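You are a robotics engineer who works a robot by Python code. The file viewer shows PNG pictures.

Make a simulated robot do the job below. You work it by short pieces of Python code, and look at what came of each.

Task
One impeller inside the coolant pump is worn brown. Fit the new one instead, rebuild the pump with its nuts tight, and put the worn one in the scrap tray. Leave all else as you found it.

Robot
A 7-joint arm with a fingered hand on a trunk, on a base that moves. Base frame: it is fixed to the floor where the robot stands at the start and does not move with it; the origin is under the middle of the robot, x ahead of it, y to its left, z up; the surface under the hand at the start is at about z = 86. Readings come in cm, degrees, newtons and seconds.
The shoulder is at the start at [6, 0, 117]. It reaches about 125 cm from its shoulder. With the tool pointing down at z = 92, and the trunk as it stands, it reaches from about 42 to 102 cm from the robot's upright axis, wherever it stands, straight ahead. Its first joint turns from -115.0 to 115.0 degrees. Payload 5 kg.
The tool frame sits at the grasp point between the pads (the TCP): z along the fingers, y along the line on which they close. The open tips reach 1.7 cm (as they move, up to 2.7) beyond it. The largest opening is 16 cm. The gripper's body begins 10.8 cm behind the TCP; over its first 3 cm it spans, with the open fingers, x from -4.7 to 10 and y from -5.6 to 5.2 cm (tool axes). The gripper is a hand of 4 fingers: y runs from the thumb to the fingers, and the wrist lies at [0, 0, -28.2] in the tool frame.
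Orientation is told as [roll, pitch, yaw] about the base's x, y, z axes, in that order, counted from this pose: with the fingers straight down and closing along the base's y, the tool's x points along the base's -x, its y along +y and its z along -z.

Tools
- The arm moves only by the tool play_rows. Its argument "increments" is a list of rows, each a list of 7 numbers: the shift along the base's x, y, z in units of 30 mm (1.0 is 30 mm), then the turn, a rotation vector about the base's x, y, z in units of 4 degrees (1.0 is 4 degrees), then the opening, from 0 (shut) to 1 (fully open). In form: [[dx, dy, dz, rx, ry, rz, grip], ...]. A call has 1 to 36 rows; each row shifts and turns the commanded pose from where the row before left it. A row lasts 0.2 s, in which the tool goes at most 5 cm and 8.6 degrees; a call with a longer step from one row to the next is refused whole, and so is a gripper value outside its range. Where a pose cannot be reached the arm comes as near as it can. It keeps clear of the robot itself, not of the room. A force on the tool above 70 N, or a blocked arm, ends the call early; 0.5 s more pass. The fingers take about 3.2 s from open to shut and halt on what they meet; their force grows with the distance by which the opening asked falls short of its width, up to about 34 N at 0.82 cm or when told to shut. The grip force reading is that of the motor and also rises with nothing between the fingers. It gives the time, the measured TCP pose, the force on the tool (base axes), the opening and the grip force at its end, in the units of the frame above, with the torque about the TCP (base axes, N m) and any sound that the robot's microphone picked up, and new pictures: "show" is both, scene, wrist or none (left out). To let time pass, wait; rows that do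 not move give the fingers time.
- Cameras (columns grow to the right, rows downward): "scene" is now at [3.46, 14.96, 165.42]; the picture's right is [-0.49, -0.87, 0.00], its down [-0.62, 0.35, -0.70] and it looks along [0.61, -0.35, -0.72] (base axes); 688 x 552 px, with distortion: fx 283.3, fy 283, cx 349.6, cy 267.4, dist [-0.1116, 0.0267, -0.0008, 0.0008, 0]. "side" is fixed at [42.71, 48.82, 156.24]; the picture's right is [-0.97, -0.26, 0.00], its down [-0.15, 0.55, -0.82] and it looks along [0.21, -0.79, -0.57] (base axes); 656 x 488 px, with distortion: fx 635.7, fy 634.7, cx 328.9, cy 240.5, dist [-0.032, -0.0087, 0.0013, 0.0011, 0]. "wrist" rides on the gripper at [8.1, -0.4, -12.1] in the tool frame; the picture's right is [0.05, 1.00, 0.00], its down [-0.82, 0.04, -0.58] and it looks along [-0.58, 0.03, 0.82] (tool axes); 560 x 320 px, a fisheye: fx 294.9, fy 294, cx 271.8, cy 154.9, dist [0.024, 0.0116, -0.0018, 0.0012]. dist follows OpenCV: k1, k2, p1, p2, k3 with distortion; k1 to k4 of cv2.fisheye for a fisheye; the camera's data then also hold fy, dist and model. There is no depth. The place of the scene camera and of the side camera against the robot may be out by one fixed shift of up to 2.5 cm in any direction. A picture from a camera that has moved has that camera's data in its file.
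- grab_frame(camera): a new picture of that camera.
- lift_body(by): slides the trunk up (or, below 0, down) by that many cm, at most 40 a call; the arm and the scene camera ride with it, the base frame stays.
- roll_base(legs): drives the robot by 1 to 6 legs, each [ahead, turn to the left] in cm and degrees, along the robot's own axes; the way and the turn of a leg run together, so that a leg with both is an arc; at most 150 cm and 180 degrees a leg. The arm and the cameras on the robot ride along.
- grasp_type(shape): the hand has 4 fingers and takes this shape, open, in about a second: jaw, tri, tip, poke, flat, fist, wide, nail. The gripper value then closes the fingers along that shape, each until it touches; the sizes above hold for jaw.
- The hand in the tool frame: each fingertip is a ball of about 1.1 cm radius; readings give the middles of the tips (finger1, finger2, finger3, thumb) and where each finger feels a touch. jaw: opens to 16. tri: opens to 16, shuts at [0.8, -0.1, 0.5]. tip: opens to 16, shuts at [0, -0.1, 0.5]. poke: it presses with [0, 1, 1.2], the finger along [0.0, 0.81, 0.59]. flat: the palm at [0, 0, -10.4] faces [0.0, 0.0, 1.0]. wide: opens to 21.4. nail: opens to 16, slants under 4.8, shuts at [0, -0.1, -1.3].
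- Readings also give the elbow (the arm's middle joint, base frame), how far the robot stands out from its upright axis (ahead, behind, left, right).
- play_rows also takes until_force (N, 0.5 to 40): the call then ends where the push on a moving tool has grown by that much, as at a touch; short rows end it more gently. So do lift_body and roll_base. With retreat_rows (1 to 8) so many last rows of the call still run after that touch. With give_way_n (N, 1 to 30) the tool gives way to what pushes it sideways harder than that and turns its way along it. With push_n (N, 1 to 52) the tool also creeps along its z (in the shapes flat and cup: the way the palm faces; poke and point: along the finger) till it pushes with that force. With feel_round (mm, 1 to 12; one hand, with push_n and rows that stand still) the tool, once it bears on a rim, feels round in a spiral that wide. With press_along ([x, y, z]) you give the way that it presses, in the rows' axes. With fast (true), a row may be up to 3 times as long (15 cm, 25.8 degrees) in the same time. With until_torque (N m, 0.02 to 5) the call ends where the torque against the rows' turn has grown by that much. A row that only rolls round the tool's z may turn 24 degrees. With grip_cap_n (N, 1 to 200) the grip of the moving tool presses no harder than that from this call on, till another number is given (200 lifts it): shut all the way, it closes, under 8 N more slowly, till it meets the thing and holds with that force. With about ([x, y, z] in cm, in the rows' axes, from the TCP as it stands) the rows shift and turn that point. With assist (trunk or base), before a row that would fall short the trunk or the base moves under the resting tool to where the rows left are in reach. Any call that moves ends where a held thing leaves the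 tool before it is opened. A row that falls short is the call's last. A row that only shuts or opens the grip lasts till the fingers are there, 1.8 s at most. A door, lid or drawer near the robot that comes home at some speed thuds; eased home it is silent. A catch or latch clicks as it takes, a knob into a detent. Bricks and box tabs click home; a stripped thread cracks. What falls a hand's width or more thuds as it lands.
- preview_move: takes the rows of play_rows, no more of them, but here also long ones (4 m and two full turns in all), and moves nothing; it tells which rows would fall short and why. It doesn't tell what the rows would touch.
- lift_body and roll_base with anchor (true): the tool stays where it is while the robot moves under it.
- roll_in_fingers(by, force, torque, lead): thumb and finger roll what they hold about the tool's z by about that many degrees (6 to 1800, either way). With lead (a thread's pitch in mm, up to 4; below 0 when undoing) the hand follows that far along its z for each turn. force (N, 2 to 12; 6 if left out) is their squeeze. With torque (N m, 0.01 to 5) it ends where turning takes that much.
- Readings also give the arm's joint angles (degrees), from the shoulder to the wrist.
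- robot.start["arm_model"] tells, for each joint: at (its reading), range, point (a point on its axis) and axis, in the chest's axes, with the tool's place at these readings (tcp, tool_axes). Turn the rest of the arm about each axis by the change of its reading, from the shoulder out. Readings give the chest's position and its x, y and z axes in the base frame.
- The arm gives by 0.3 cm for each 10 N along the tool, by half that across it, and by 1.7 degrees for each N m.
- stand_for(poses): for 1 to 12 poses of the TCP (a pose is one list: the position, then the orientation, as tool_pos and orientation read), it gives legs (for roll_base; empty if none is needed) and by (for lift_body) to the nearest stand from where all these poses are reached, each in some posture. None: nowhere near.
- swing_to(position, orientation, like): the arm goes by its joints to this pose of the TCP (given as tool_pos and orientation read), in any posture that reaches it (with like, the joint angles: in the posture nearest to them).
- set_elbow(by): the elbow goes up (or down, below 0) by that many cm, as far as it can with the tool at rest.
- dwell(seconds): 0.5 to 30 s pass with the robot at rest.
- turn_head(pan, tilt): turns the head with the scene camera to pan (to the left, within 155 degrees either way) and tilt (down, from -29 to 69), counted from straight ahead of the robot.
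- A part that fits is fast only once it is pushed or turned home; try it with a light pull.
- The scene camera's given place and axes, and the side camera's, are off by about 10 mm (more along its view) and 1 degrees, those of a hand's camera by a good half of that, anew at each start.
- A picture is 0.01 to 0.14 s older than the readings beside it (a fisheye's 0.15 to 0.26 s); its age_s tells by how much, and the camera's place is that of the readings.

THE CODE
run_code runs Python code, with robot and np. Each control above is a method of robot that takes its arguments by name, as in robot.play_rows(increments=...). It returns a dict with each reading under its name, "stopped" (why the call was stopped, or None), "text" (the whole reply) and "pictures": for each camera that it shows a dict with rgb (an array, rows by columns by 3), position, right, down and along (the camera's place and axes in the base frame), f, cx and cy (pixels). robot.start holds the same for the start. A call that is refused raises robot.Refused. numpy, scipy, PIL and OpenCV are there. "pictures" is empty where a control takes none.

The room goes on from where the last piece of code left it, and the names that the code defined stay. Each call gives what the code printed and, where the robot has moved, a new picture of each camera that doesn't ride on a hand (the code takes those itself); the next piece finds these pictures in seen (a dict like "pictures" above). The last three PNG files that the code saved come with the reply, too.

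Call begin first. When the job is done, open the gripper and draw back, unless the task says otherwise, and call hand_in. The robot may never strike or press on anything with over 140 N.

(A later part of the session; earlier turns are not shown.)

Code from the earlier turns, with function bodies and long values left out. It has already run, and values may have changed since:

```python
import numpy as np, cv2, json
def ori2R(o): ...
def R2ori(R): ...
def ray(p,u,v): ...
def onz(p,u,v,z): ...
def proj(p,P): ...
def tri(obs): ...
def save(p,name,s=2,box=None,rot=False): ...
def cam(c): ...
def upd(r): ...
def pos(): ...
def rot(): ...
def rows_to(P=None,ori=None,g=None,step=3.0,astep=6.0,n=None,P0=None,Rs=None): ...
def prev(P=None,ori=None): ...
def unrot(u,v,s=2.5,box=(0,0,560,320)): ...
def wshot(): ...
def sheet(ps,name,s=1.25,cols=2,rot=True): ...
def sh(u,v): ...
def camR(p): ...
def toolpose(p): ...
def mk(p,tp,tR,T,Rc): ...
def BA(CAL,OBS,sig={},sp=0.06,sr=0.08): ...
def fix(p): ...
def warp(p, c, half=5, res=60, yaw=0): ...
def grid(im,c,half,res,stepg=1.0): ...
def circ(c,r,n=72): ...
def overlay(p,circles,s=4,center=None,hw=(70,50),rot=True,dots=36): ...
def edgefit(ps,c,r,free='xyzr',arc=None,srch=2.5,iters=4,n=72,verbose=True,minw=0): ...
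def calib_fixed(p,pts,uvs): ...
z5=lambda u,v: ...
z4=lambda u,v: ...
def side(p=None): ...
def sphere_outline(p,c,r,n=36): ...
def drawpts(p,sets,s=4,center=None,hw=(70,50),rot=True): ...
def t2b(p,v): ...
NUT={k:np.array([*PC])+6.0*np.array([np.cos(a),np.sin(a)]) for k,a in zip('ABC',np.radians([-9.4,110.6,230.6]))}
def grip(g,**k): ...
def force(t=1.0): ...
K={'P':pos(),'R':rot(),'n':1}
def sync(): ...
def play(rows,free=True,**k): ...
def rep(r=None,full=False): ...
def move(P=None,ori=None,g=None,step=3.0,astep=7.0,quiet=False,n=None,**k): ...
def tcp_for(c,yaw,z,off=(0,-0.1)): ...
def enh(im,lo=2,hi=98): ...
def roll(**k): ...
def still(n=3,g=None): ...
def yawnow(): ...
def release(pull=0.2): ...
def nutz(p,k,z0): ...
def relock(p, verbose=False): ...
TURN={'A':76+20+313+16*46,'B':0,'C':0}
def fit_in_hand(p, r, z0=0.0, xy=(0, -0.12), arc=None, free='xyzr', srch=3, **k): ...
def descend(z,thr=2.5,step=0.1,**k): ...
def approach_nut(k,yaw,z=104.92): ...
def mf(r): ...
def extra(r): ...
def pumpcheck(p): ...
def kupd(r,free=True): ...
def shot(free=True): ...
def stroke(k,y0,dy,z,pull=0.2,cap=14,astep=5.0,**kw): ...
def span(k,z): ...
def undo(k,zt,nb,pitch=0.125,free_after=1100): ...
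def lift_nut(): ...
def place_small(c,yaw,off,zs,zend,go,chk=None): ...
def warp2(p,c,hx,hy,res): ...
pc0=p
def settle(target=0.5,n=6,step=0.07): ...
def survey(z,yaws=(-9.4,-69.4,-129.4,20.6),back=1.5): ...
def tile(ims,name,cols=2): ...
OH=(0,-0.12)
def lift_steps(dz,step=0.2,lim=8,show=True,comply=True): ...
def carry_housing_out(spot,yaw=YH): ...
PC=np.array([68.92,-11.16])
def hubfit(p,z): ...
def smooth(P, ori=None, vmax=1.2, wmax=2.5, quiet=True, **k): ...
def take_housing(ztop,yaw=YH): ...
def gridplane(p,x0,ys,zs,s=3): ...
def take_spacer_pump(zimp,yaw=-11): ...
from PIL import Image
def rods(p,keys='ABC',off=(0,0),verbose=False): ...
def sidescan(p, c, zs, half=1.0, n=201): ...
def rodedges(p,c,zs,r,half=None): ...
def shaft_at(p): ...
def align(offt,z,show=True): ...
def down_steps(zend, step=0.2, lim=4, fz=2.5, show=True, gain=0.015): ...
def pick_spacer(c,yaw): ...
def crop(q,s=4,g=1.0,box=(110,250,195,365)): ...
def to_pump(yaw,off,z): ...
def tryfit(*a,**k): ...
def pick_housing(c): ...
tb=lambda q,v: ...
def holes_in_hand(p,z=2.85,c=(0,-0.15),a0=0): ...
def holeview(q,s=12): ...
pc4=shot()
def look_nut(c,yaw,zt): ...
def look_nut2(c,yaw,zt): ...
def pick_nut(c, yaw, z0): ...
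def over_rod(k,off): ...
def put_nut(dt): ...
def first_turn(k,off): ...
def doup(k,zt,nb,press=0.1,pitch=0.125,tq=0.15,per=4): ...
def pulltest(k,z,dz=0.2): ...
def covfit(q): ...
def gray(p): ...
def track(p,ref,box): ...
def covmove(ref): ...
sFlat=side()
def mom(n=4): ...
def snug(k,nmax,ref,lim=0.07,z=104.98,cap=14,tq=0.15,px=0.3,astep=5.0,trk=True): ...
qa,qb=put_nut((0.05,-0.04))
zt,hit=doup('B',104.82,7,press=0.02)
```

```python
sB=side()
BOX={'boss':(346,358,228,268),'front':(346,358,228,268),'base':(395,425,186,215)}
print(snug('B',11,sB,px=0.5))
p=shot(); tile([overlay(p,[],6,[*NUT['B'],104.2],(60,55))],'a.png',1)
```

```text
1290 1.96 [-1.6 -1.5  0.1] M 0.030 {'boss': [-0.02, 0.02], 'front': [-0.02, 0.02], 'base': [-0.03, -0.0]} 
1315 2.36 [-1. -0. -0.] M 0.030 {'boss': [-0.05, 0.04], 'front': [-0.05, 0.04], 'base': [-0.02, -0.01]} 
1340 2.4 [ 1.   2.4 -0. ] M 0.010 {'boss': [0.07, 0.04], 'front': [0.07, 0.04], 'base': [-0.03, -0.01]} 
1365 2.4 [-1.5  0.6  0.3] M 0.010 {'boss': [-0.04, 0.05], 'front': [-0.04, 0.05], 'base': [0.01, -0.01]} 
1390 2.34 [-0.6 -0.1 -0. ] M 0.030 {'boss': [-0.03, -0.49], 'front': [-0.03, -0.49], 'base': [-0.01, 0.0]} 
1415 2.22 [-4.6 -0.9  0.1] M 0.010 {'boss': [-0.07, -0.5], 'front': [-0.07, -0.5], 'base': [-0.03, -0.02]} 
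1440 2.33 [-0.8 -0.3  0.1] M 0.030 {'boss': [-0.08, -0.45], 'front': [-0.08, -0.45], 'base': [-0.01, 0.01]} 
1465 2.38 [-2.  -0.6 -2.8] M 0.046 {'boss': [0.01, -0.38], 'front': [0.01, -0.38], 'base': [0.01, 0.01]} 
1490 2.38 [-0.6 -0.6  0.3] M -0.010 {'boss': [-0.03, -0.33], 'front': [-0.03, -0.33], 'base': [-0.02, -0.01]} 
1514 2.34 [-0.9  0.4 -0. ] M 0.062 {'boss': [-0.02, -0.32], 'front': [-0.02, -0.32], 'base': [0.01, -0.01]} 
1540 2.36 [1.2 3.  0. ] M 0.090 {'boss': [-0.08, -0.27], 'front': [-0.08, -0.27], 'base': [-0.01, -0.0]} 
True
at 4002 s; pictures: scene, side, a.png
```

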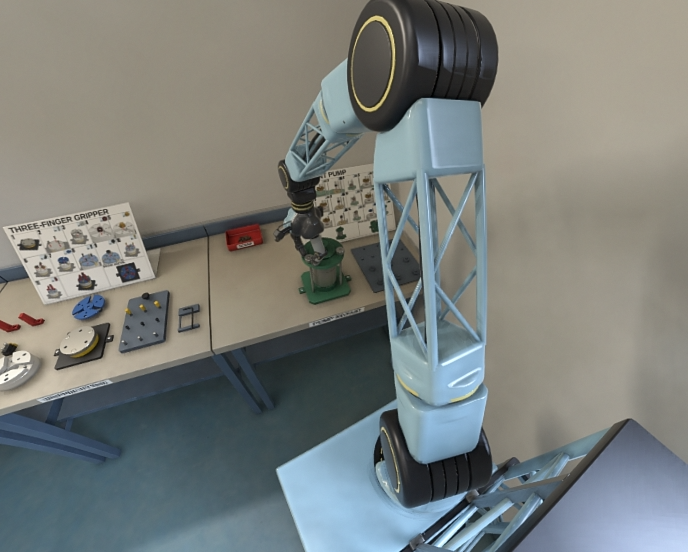

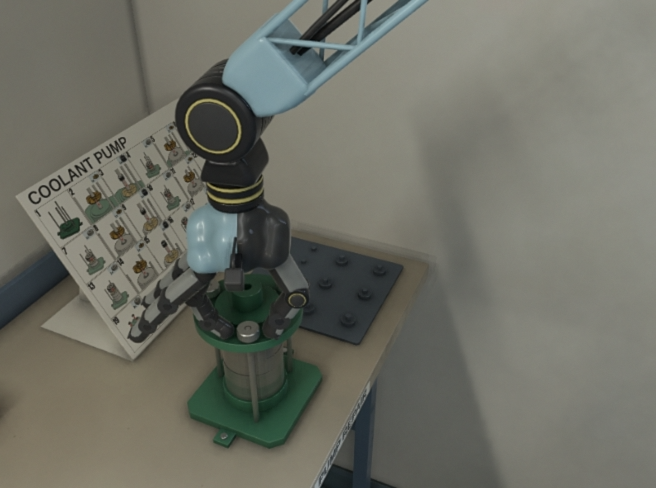

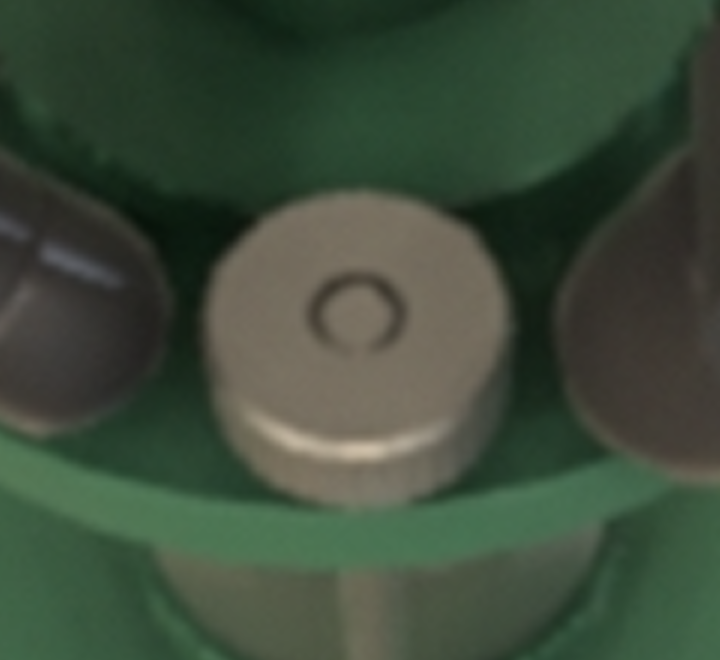

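```python
def goto_nut(k):
    move([K['P'][0],K['P'][1],110],None,step=0.9,quiet=True)
    b=span(k,104.98)[1]
    smooth(tcp_for(NUT[k],b,110.5,OH),[0,0,b],wmax=5)
    return approach_nut(k,b,105.0)
goto_nut('C')
print(snug('C',9,sB,lim=0.085,trk=False))
pC2=shot()
goto_nut('A')
print(snug('A',5,sB,lim=0.085,trk=False))
pA2=shot()
tile([overlay(pC2,[],6,[*NUT['C'],104.2],(60,55)),overlay(pA2,[],6,[*NUT['A'],104.2],(60,55))],'a.png',2); print(TURN)
```

```text
circle [ 65.141 -15.789 104.45    0.448] med 0.1 n 72
K [ 65.27 -15.78 106.86] meas [ 65.28 -15.76 106.86]
t 4011.7 pos [65.24, -15.9, 105.09] ori [0.0, -0.3, -124.5] F [-0.7, -0.7, 0.5] M [0.04, -0.01, -0.02] gap 3.58 gf 0.0  
1440 2.53 [ 3.2  0.9 -0.2] M 0.030 {} 
1465 2.54 [0.5 1.9 0.1] M 0.000 {} 
1490 2.48 [-2.   2.7  0.2] M -0.010 {} 
1515 2.33 [ 1.1  2.5 -0.1] M 0.030 {} 
1540 2.32 [-1.4  0.9  0.2] M 0.070 {} 
1565 2.25 [-0.4  1.3  0.1] M 0.092 {} 
True
circle [ 74.833 -12.132 104.45    0.448] med 0.1 n 72
K [ 74.77 -12.   106.84] meas [ 74.7  -11.99 106.81]
t 4072.6 pos [74.73, -12.04, 104.91] ori [-0.3, 0.1, -4.2] F [-0.6, -0.3, -0.9] M [-0.01, 0.02, 0.02] gap 3.63 gf 0.1  
1566 2.32 [-0.2 -1.4  0. ] M 0.122 {} 
True
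{'A': 1565.7999999999995, 'B': 1539.5000000000005, 'C': 1564.5000000000002}
at 4082 s; pictures: scene, side, a.png
```

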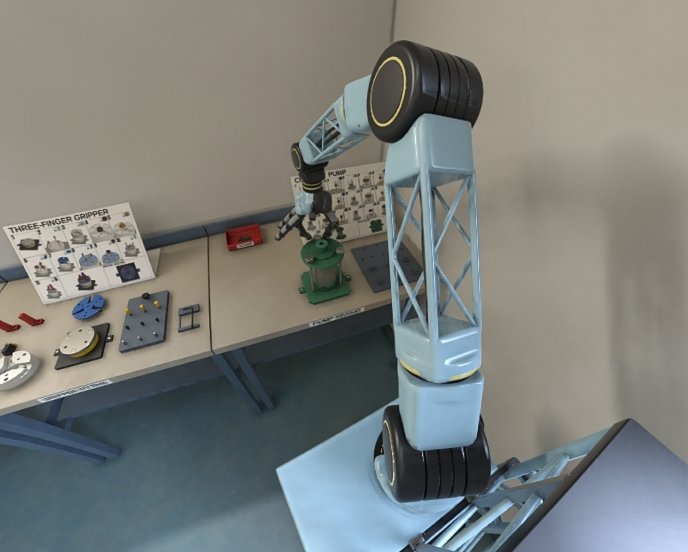

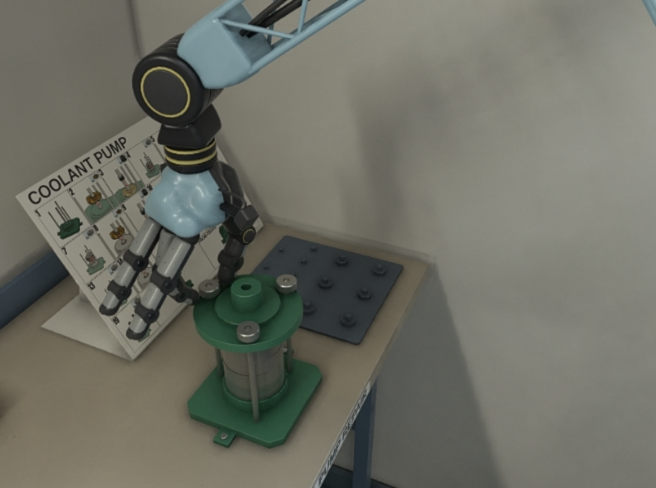

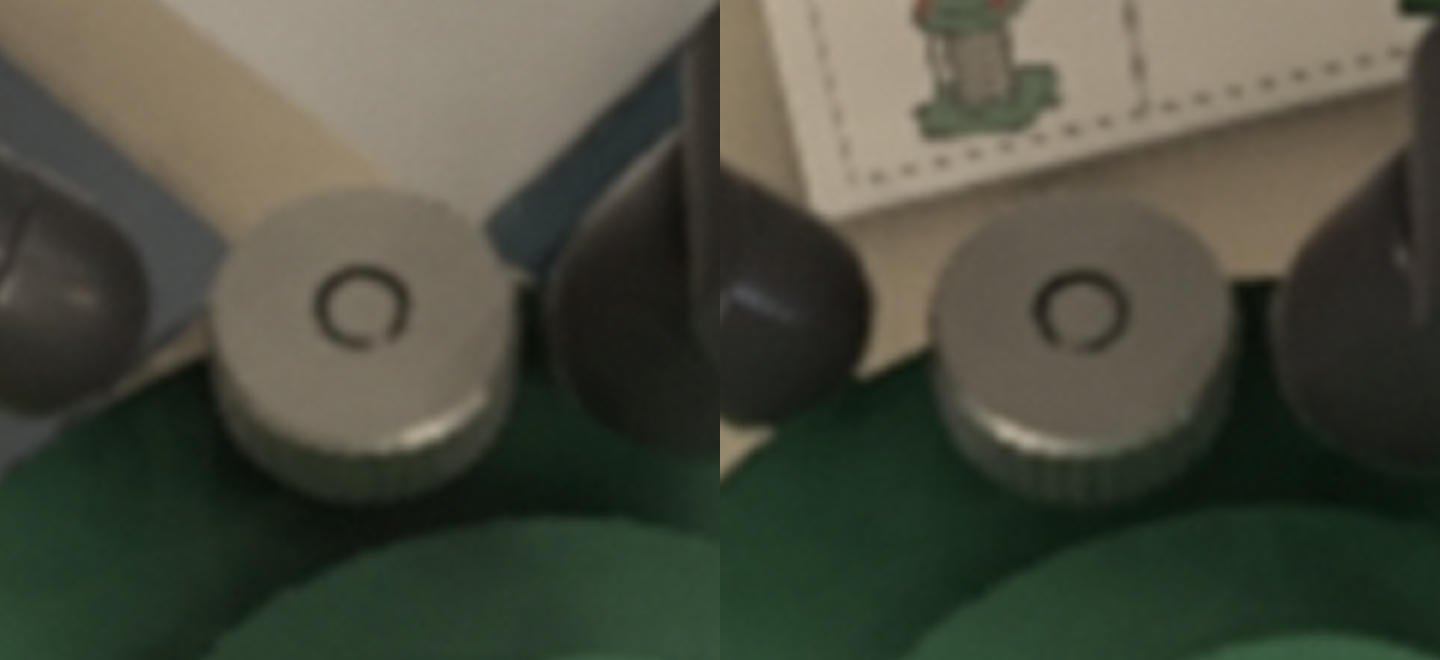

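```python
print('A',snug('A',1,sB,lim=0.15,trk=False,tq=0.22,astep=3.0))
goto_nut('B'); print('B',snug('B',3,sB,lim=0.14,trk=False,tq=0.22,astep=3.0))
goto_nut('C'); print('C',snug('C',3,sB,lim=0.14,trk=False,tq=0.22,astep=3.0))
print(TURN); rep(full=True)
```

```text
1590 2.28 [-0.3 -0.1  0.4] M 0.146 {} 
A False
circle [ 66.792  -5.549 104.45    0.448] med 0.1 n 54
K [ 66.86  -5.42 106.93] meas [ 66.84  -5.45 106.92]
t 4101.9 pos [66.92, -5.42, 105.11] ori [-0.3, 0.0, -49.5] F [0.1, -0.5, 0.4] M [-0.02, 0.03, -0.05] gap 3.54 gf 0.2  
1565 2.39 [ 0.7  3.3 -0. ] M 0.104 {} 
1589 2.29 [-1.   0.3 -0.1] M 0.138 {} 
1614 2.38 [-1.2  0.   0.2] M 0.194 {} 
B True
circle [ 65.215 -15.776 104.45    0.448] med 0.53 n 46
K [ 65.18 -15.78 106.87] meas [ 65.1  -15.77 106.87]
t 4141.7 pos [65.35, -15.89, 105.03] ori [0.1, -0.2, -124.4] F [0.6, -0.2, 0.2] M [0.0, 0.04, 0.0] gap 3.49 gf 0.1  
1590 2.37 [-0.7 -0.4  0.4] M 0.138 {} 
1614 2.3 [ 2.4 -1.3  0.1] M 0.204 {} 
C True
{'A': 1590.2999999999995, 'B': 1613.8000000000004, 'C': 1614.4000000000003}
clock: 4162.4
tool_pos: [65.1, -15.85, 104.82]
orientation: [0.1, 0.2, -149.5]
wrist_force: [0.0, -0.7, -0.1]
mean force: [0.89, -0.6, 0.04]
moment: [-0.02, 0.01, 0.02]
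finger_gap: 3.63
grip_force: 0.1
shape: tip
fingertips: [[3.06, 12.22, -1.11], [-0.05, 2.79, 0.62], [-2.98, 12.11, -1.21], [0.09, -3.12, 0.34]]
joint angles: [12.6, 23.9, -2.6, 108.5, 1.6, 47.5, 43.3]
elbow: [29.9, -5.69, 161.09]
joints allow a turn about the tool's z of: [180.0, -270.0]
trunk travel left (down, up): [-52.6, 46.4]
robot x, y, heading: [-0.06, 0.14, -0.2]
stands out: [75.7, 31.0, 35.0, 35.0]
chest position: [-0.01, 0.02, 117.13]
chest axes: [[1.0, -0.0037, -0.0001], [0.0037, 1.0, 0.0], [0.0001, 0.0, 1.0]]
head pan, tilt: [-29.6, 45.7]
stops so far: 1, the hardest at 70 N
at 4162 s; pictures: scene, side
```

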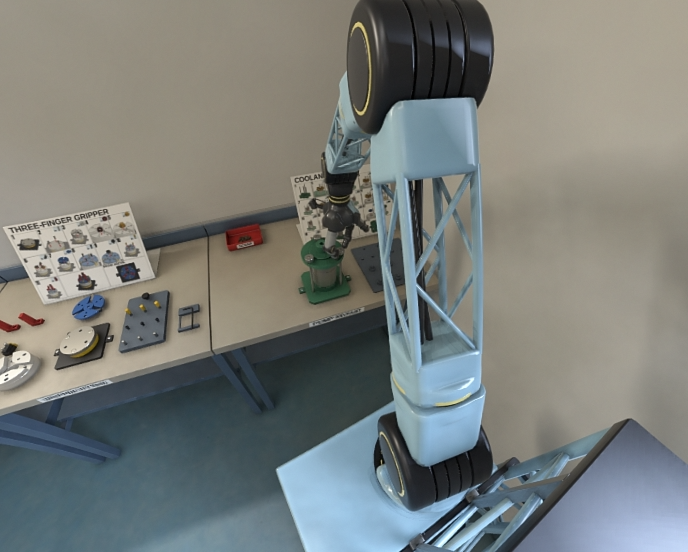

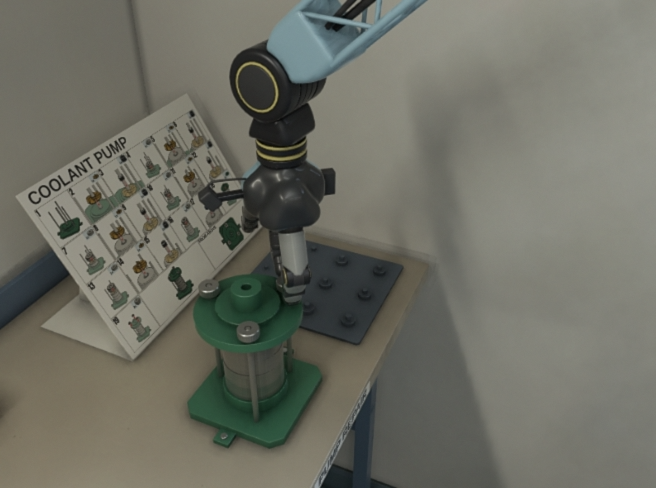

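```python
goto_nut('A'); print('A',snug('A',1,sB,lim=0.15,trk=False,tq=0.24,astep=3.0))
move([K['P'][0],K['P'][1],110],None,step=0.9,quiet=True)
grip(5.4/16)
smooth(tcp_for(PC,-9.4,110,(0,-0.12)),[0,0,-9.4],wmax=5)
move(tcp_for(PC,-9.4,109,(0,-0.12)),[0,0,-9.4],quiet=True)
pc7=shot()
for q in (pc0,pc4,pc7): print(covfit(q))
grip(11/16)
move([62,-10,112],[0,-10,-9.4],quiet=True)
move([54,-9.5,103],[0,-45,-9.4],step=1.5,astep=4,quiet=True); pl4=shot()
tile([overlay(pc7,[],3,[*PC,103],(160,130)),overlay(pl4,[],4,[*PC,97],(120,130))],'a.png',2)
```

```text
circle [ 74.788 -12.164 104.45    0.448] med 0.1 n 72
K [ 74.8  -11.92 106.88] meas [ 74.81 -11.9  106.88]
t 4176.3 pos [74.93, -11.95, 104.84] ori [-0.1, 0.0, -4.5] F [-0.1, 0.4, 0.6] M [0.02, 0.03, -0.02] gap 3.63 gf 0.0  
1615 2.34 [-0.4  0.3 -0.1] M 0.194 {} 
A True
[array([ 69.05, -11.13]), array([ 69.04, -11.11, 103.41]), array([ 69.02, -11.14, 102.74])]
[array([ 68.98, -11.08]), array([ 69.  , -11.05, 103.37]), array([ 68.99, -11.09, 102.68])]
[array([ 69.  , -11.16]), array([ 69.02, -11.13, 103.4 ]), array([ 69.  , -11.17, 102.7 ])]
at 4200 s; pictures: scene, side, a.png
```

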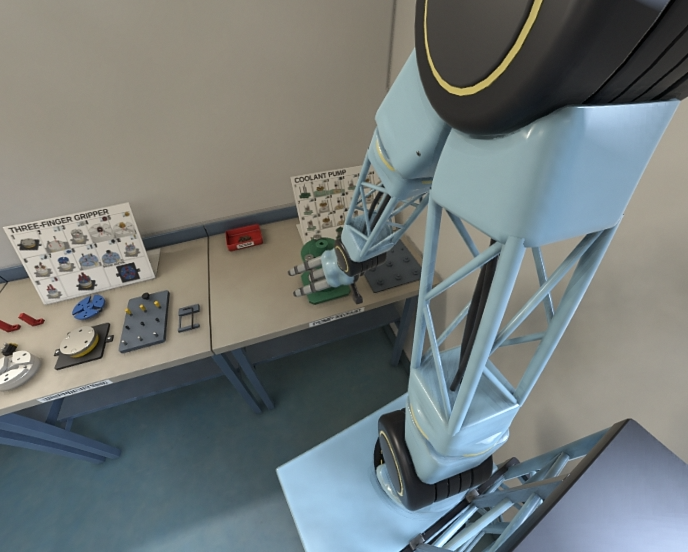

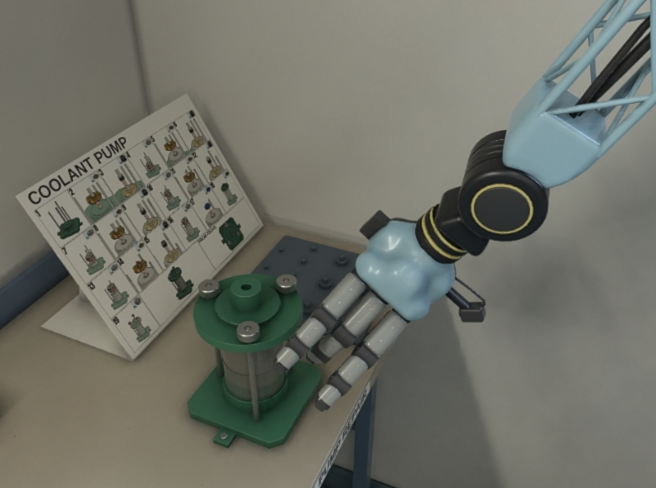

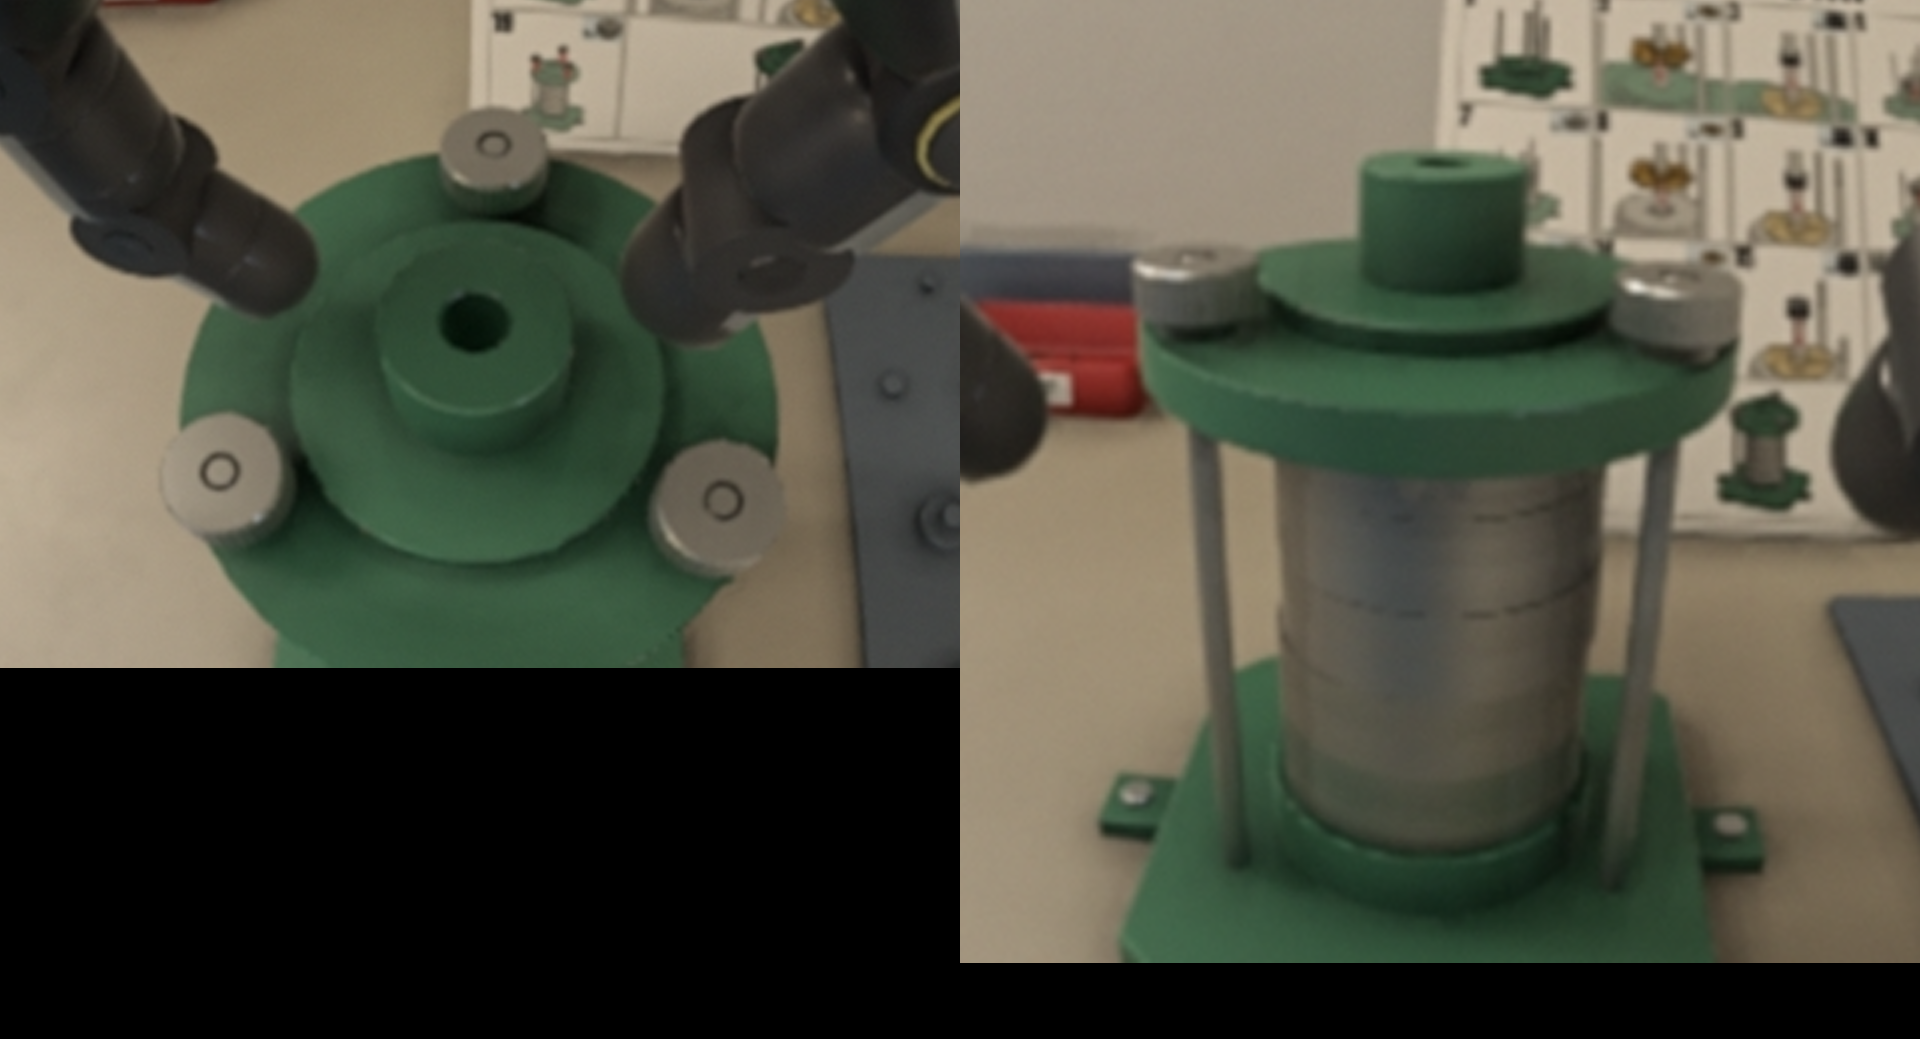

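```python
print(robot.start['tool_pos'],robot.start['orientation'],robot.start.get('shape'),list(robot.start['pictures'].keys()))
move([54,-9,114],[0,-15,-9.4],step=1.5,astep=4,quiet=True)
smooth([72,6,116],[0,-10,-9.4],vmax=2); grip(1.0)
smooth([88,8,108],[0,-10,-9.4],vmax=2); pt=shot()
smooth([70,6,118],[0,0,-5],vmax=2)
smooth([50,2,120],[0,0,0],vmax=2)
upd(robot.dwell(seconds=3)); rep()
s1=side(); sc=robot.grab_frame(camera='scene')['pictures']['scene']
st=robot.start['pictures']
ims=[]
if 'side' in st: ims+=[st['side']['rgb'],s1['rgb']]
ims+=[st['scene']['rgb'],sc['rgb']]
tile(ims,'a.png',2)
tile([cv2.resize(pt['rgb'][::-1,::-1],None,fx=2,fy=2,interpolation=cv2.INTER_CUBIC)],'b.png',1)
if 'side' in st:
    tile([np.array(Image.fromarray(x[230:460,170:420]).resize((950,874),Image.BICUBIC)) for x in (st['side']['rgb'],s1['rgb'])],'c.png',2)
```

```text
[65.48, 18.81, 112.92] [-0.1, 0.0, 0.0] jaw ['scene', 'wrist', 'side']
t 4224.3 pos [50.07, 2.06, 120.09] ori [-0.1, 0.2, -0.3] F [0.1, -0.07, -0.13] M [0.02, 0.0, -0.01] gap 16.04 gf 0.0
at 4224 s; pictures: scene, side, a.png, b.png, c.png
```

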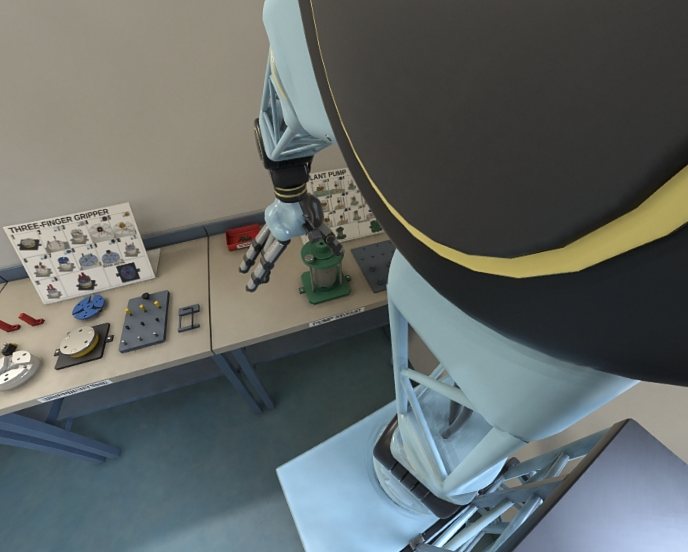

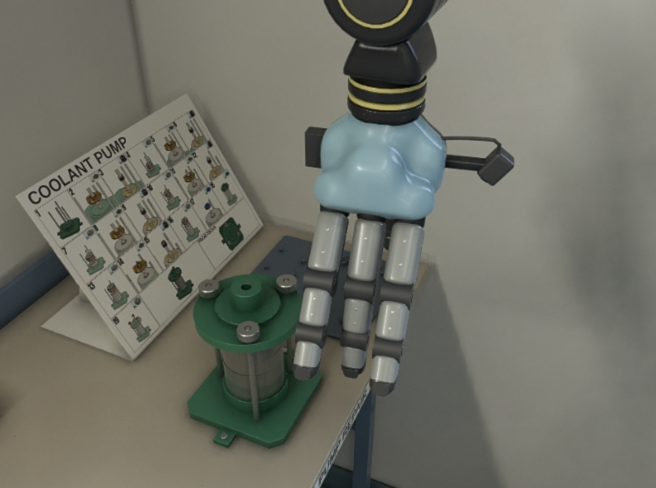

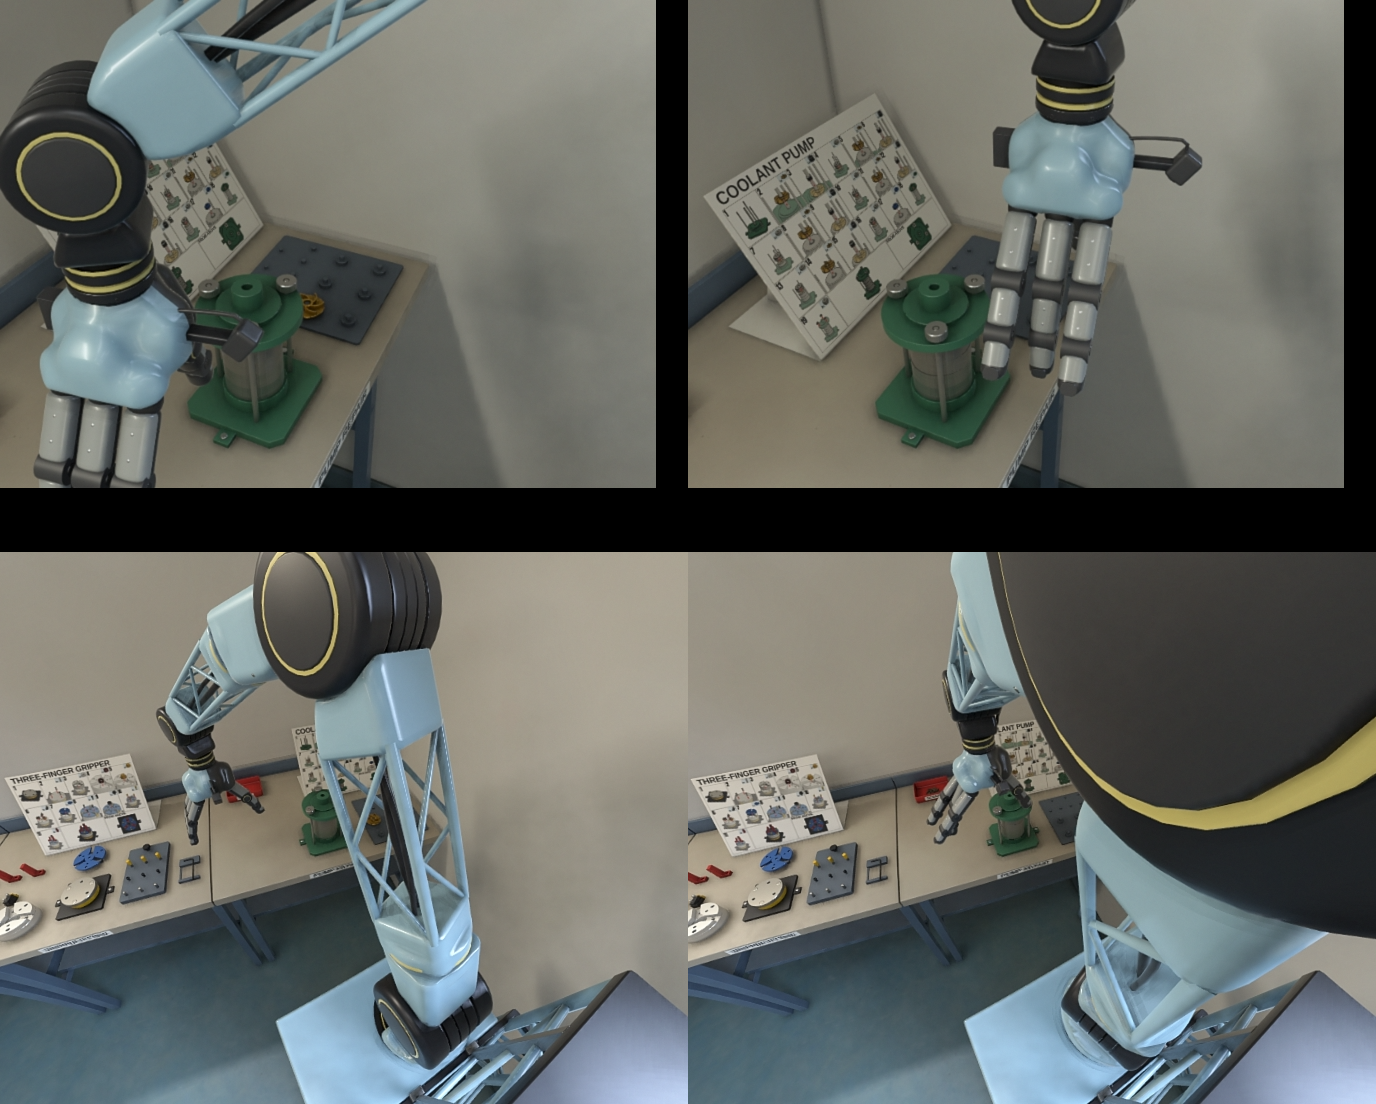

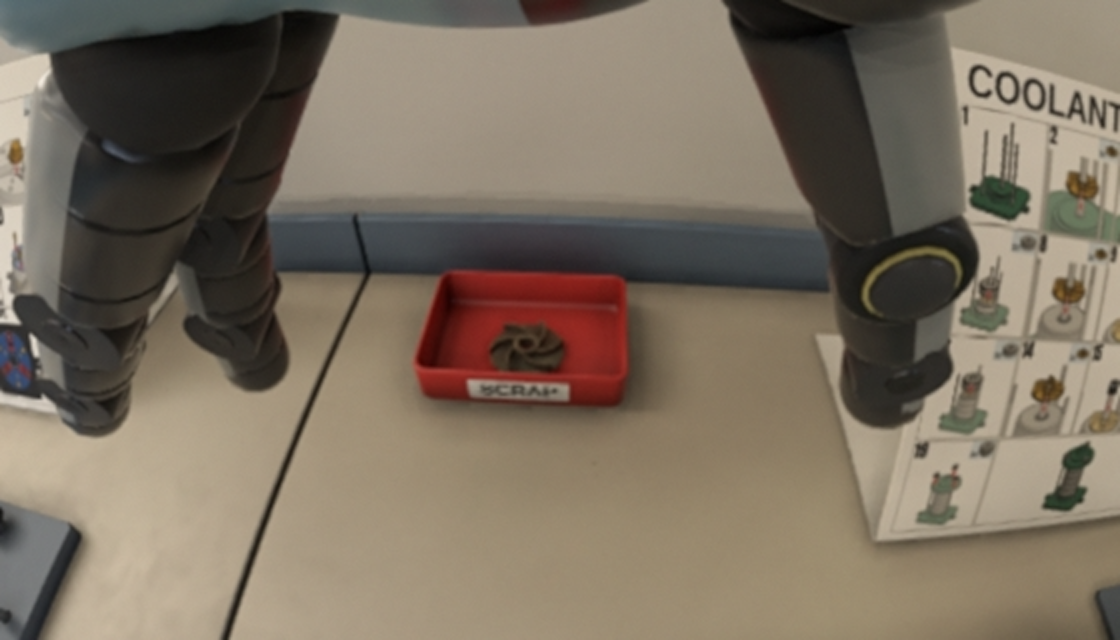

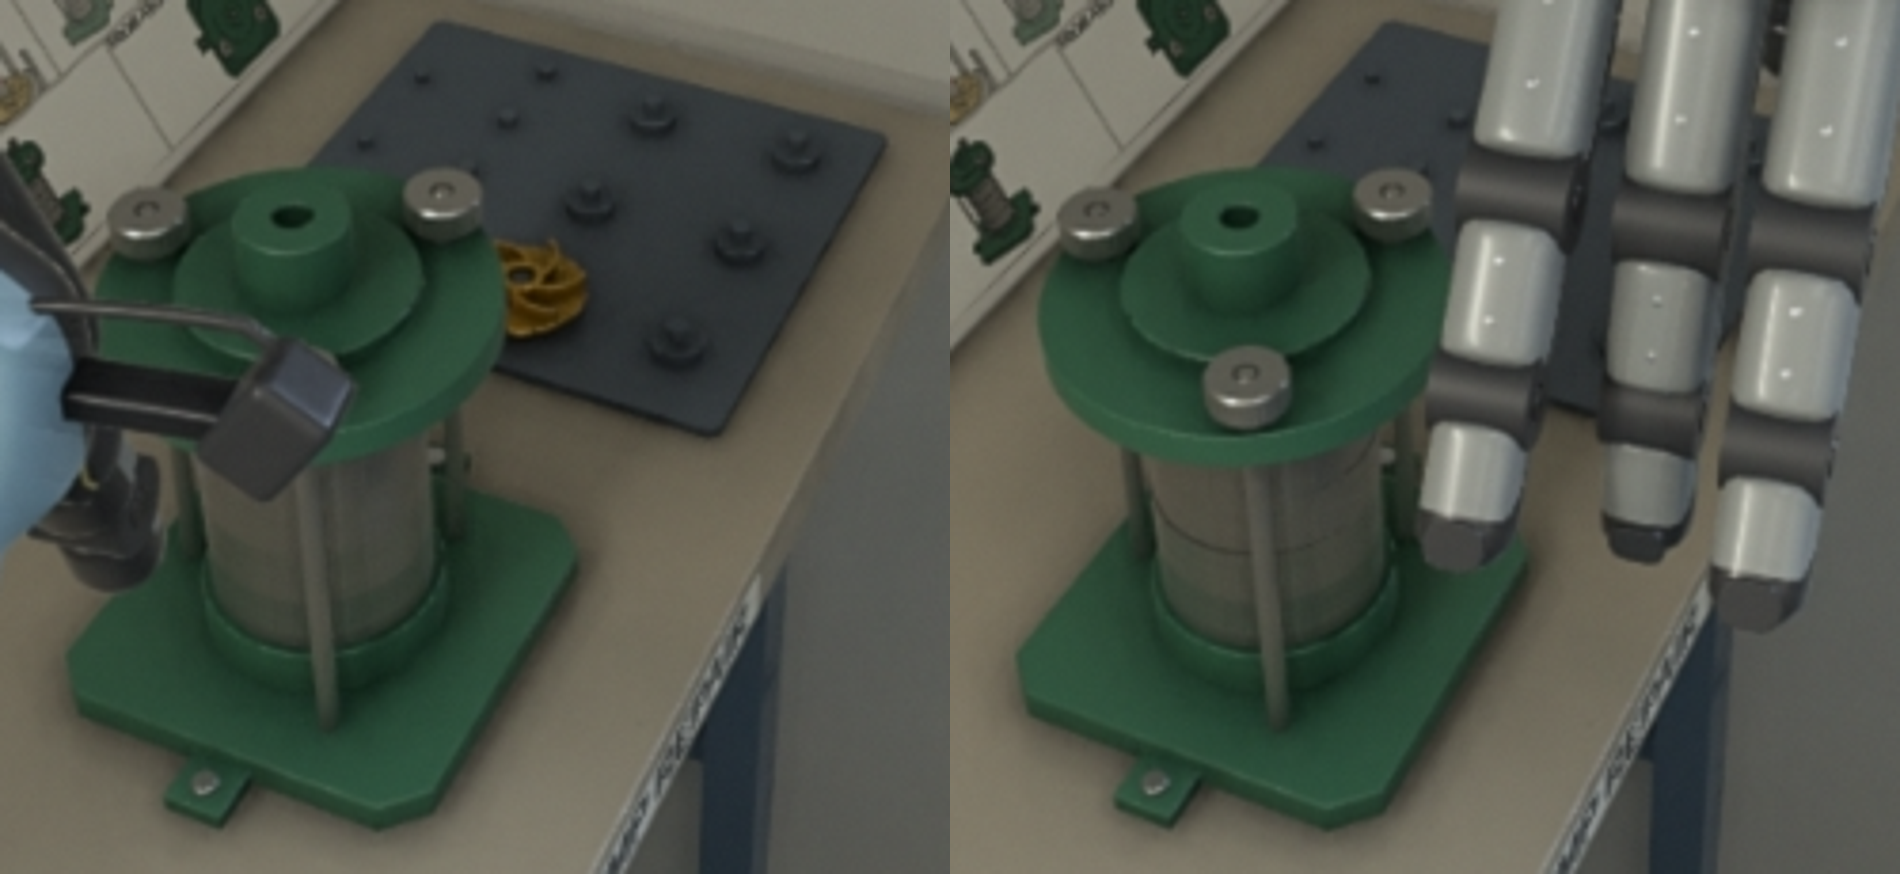

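```python
smooth([64,20,116],[0,0,0],vmax=1.5)
upd(robot.dwell(seconds=3)); rep()
s2=side()
print({k:track(s2,st['side'],b).round(2).tolist() for k,b in {'nutC':(272,296,274,300),'boss':(274,296,234,262),'base':(395,440,230,320),'mat':(250,340,335,405),'poster':(150,250,205,255)}.items()})
```

```text
t 4232.2 pos [64.01, 20.1, 115.98] ori [0.1, 0.1, 0.0] F [0.04, 0.04, -0.14] M [0.02, 0.02, 0.0] gap 16.04 gf 0.0  
{'nutC': [-0.02, 0.18], 'boss': [-0.42, -0.18], 'base': [-0.03, -0.04], 'mat': [-0.03, -0.15], 'poster': [0.0, -0.0]}
at 4232 s; pictures: scene, side
```

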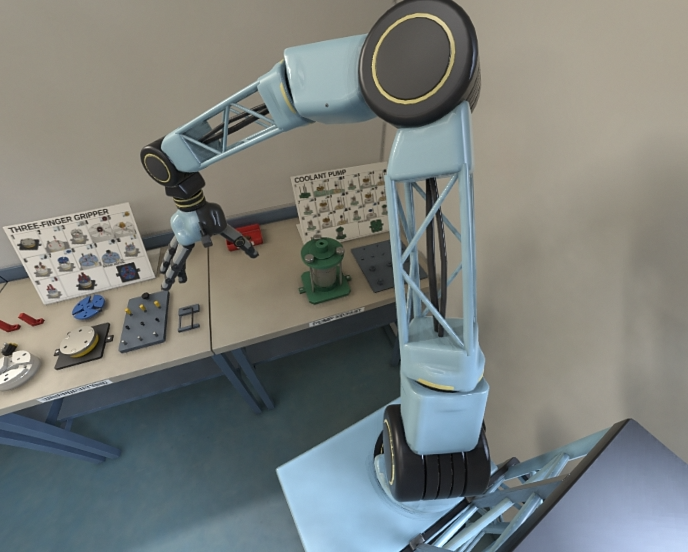

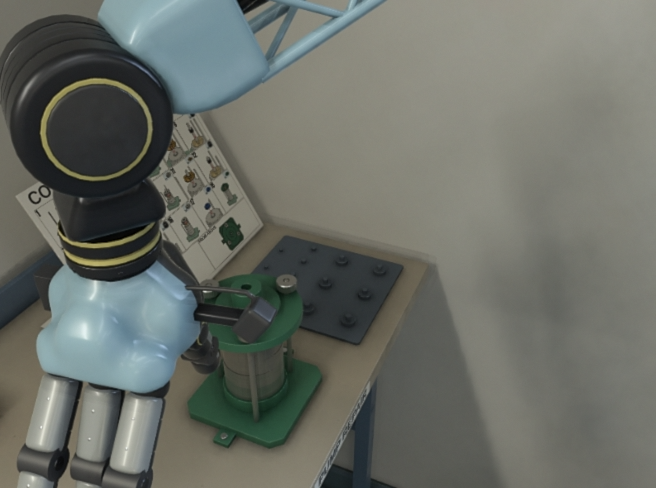

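Request:
hand_in()

```text
Handed in.
```

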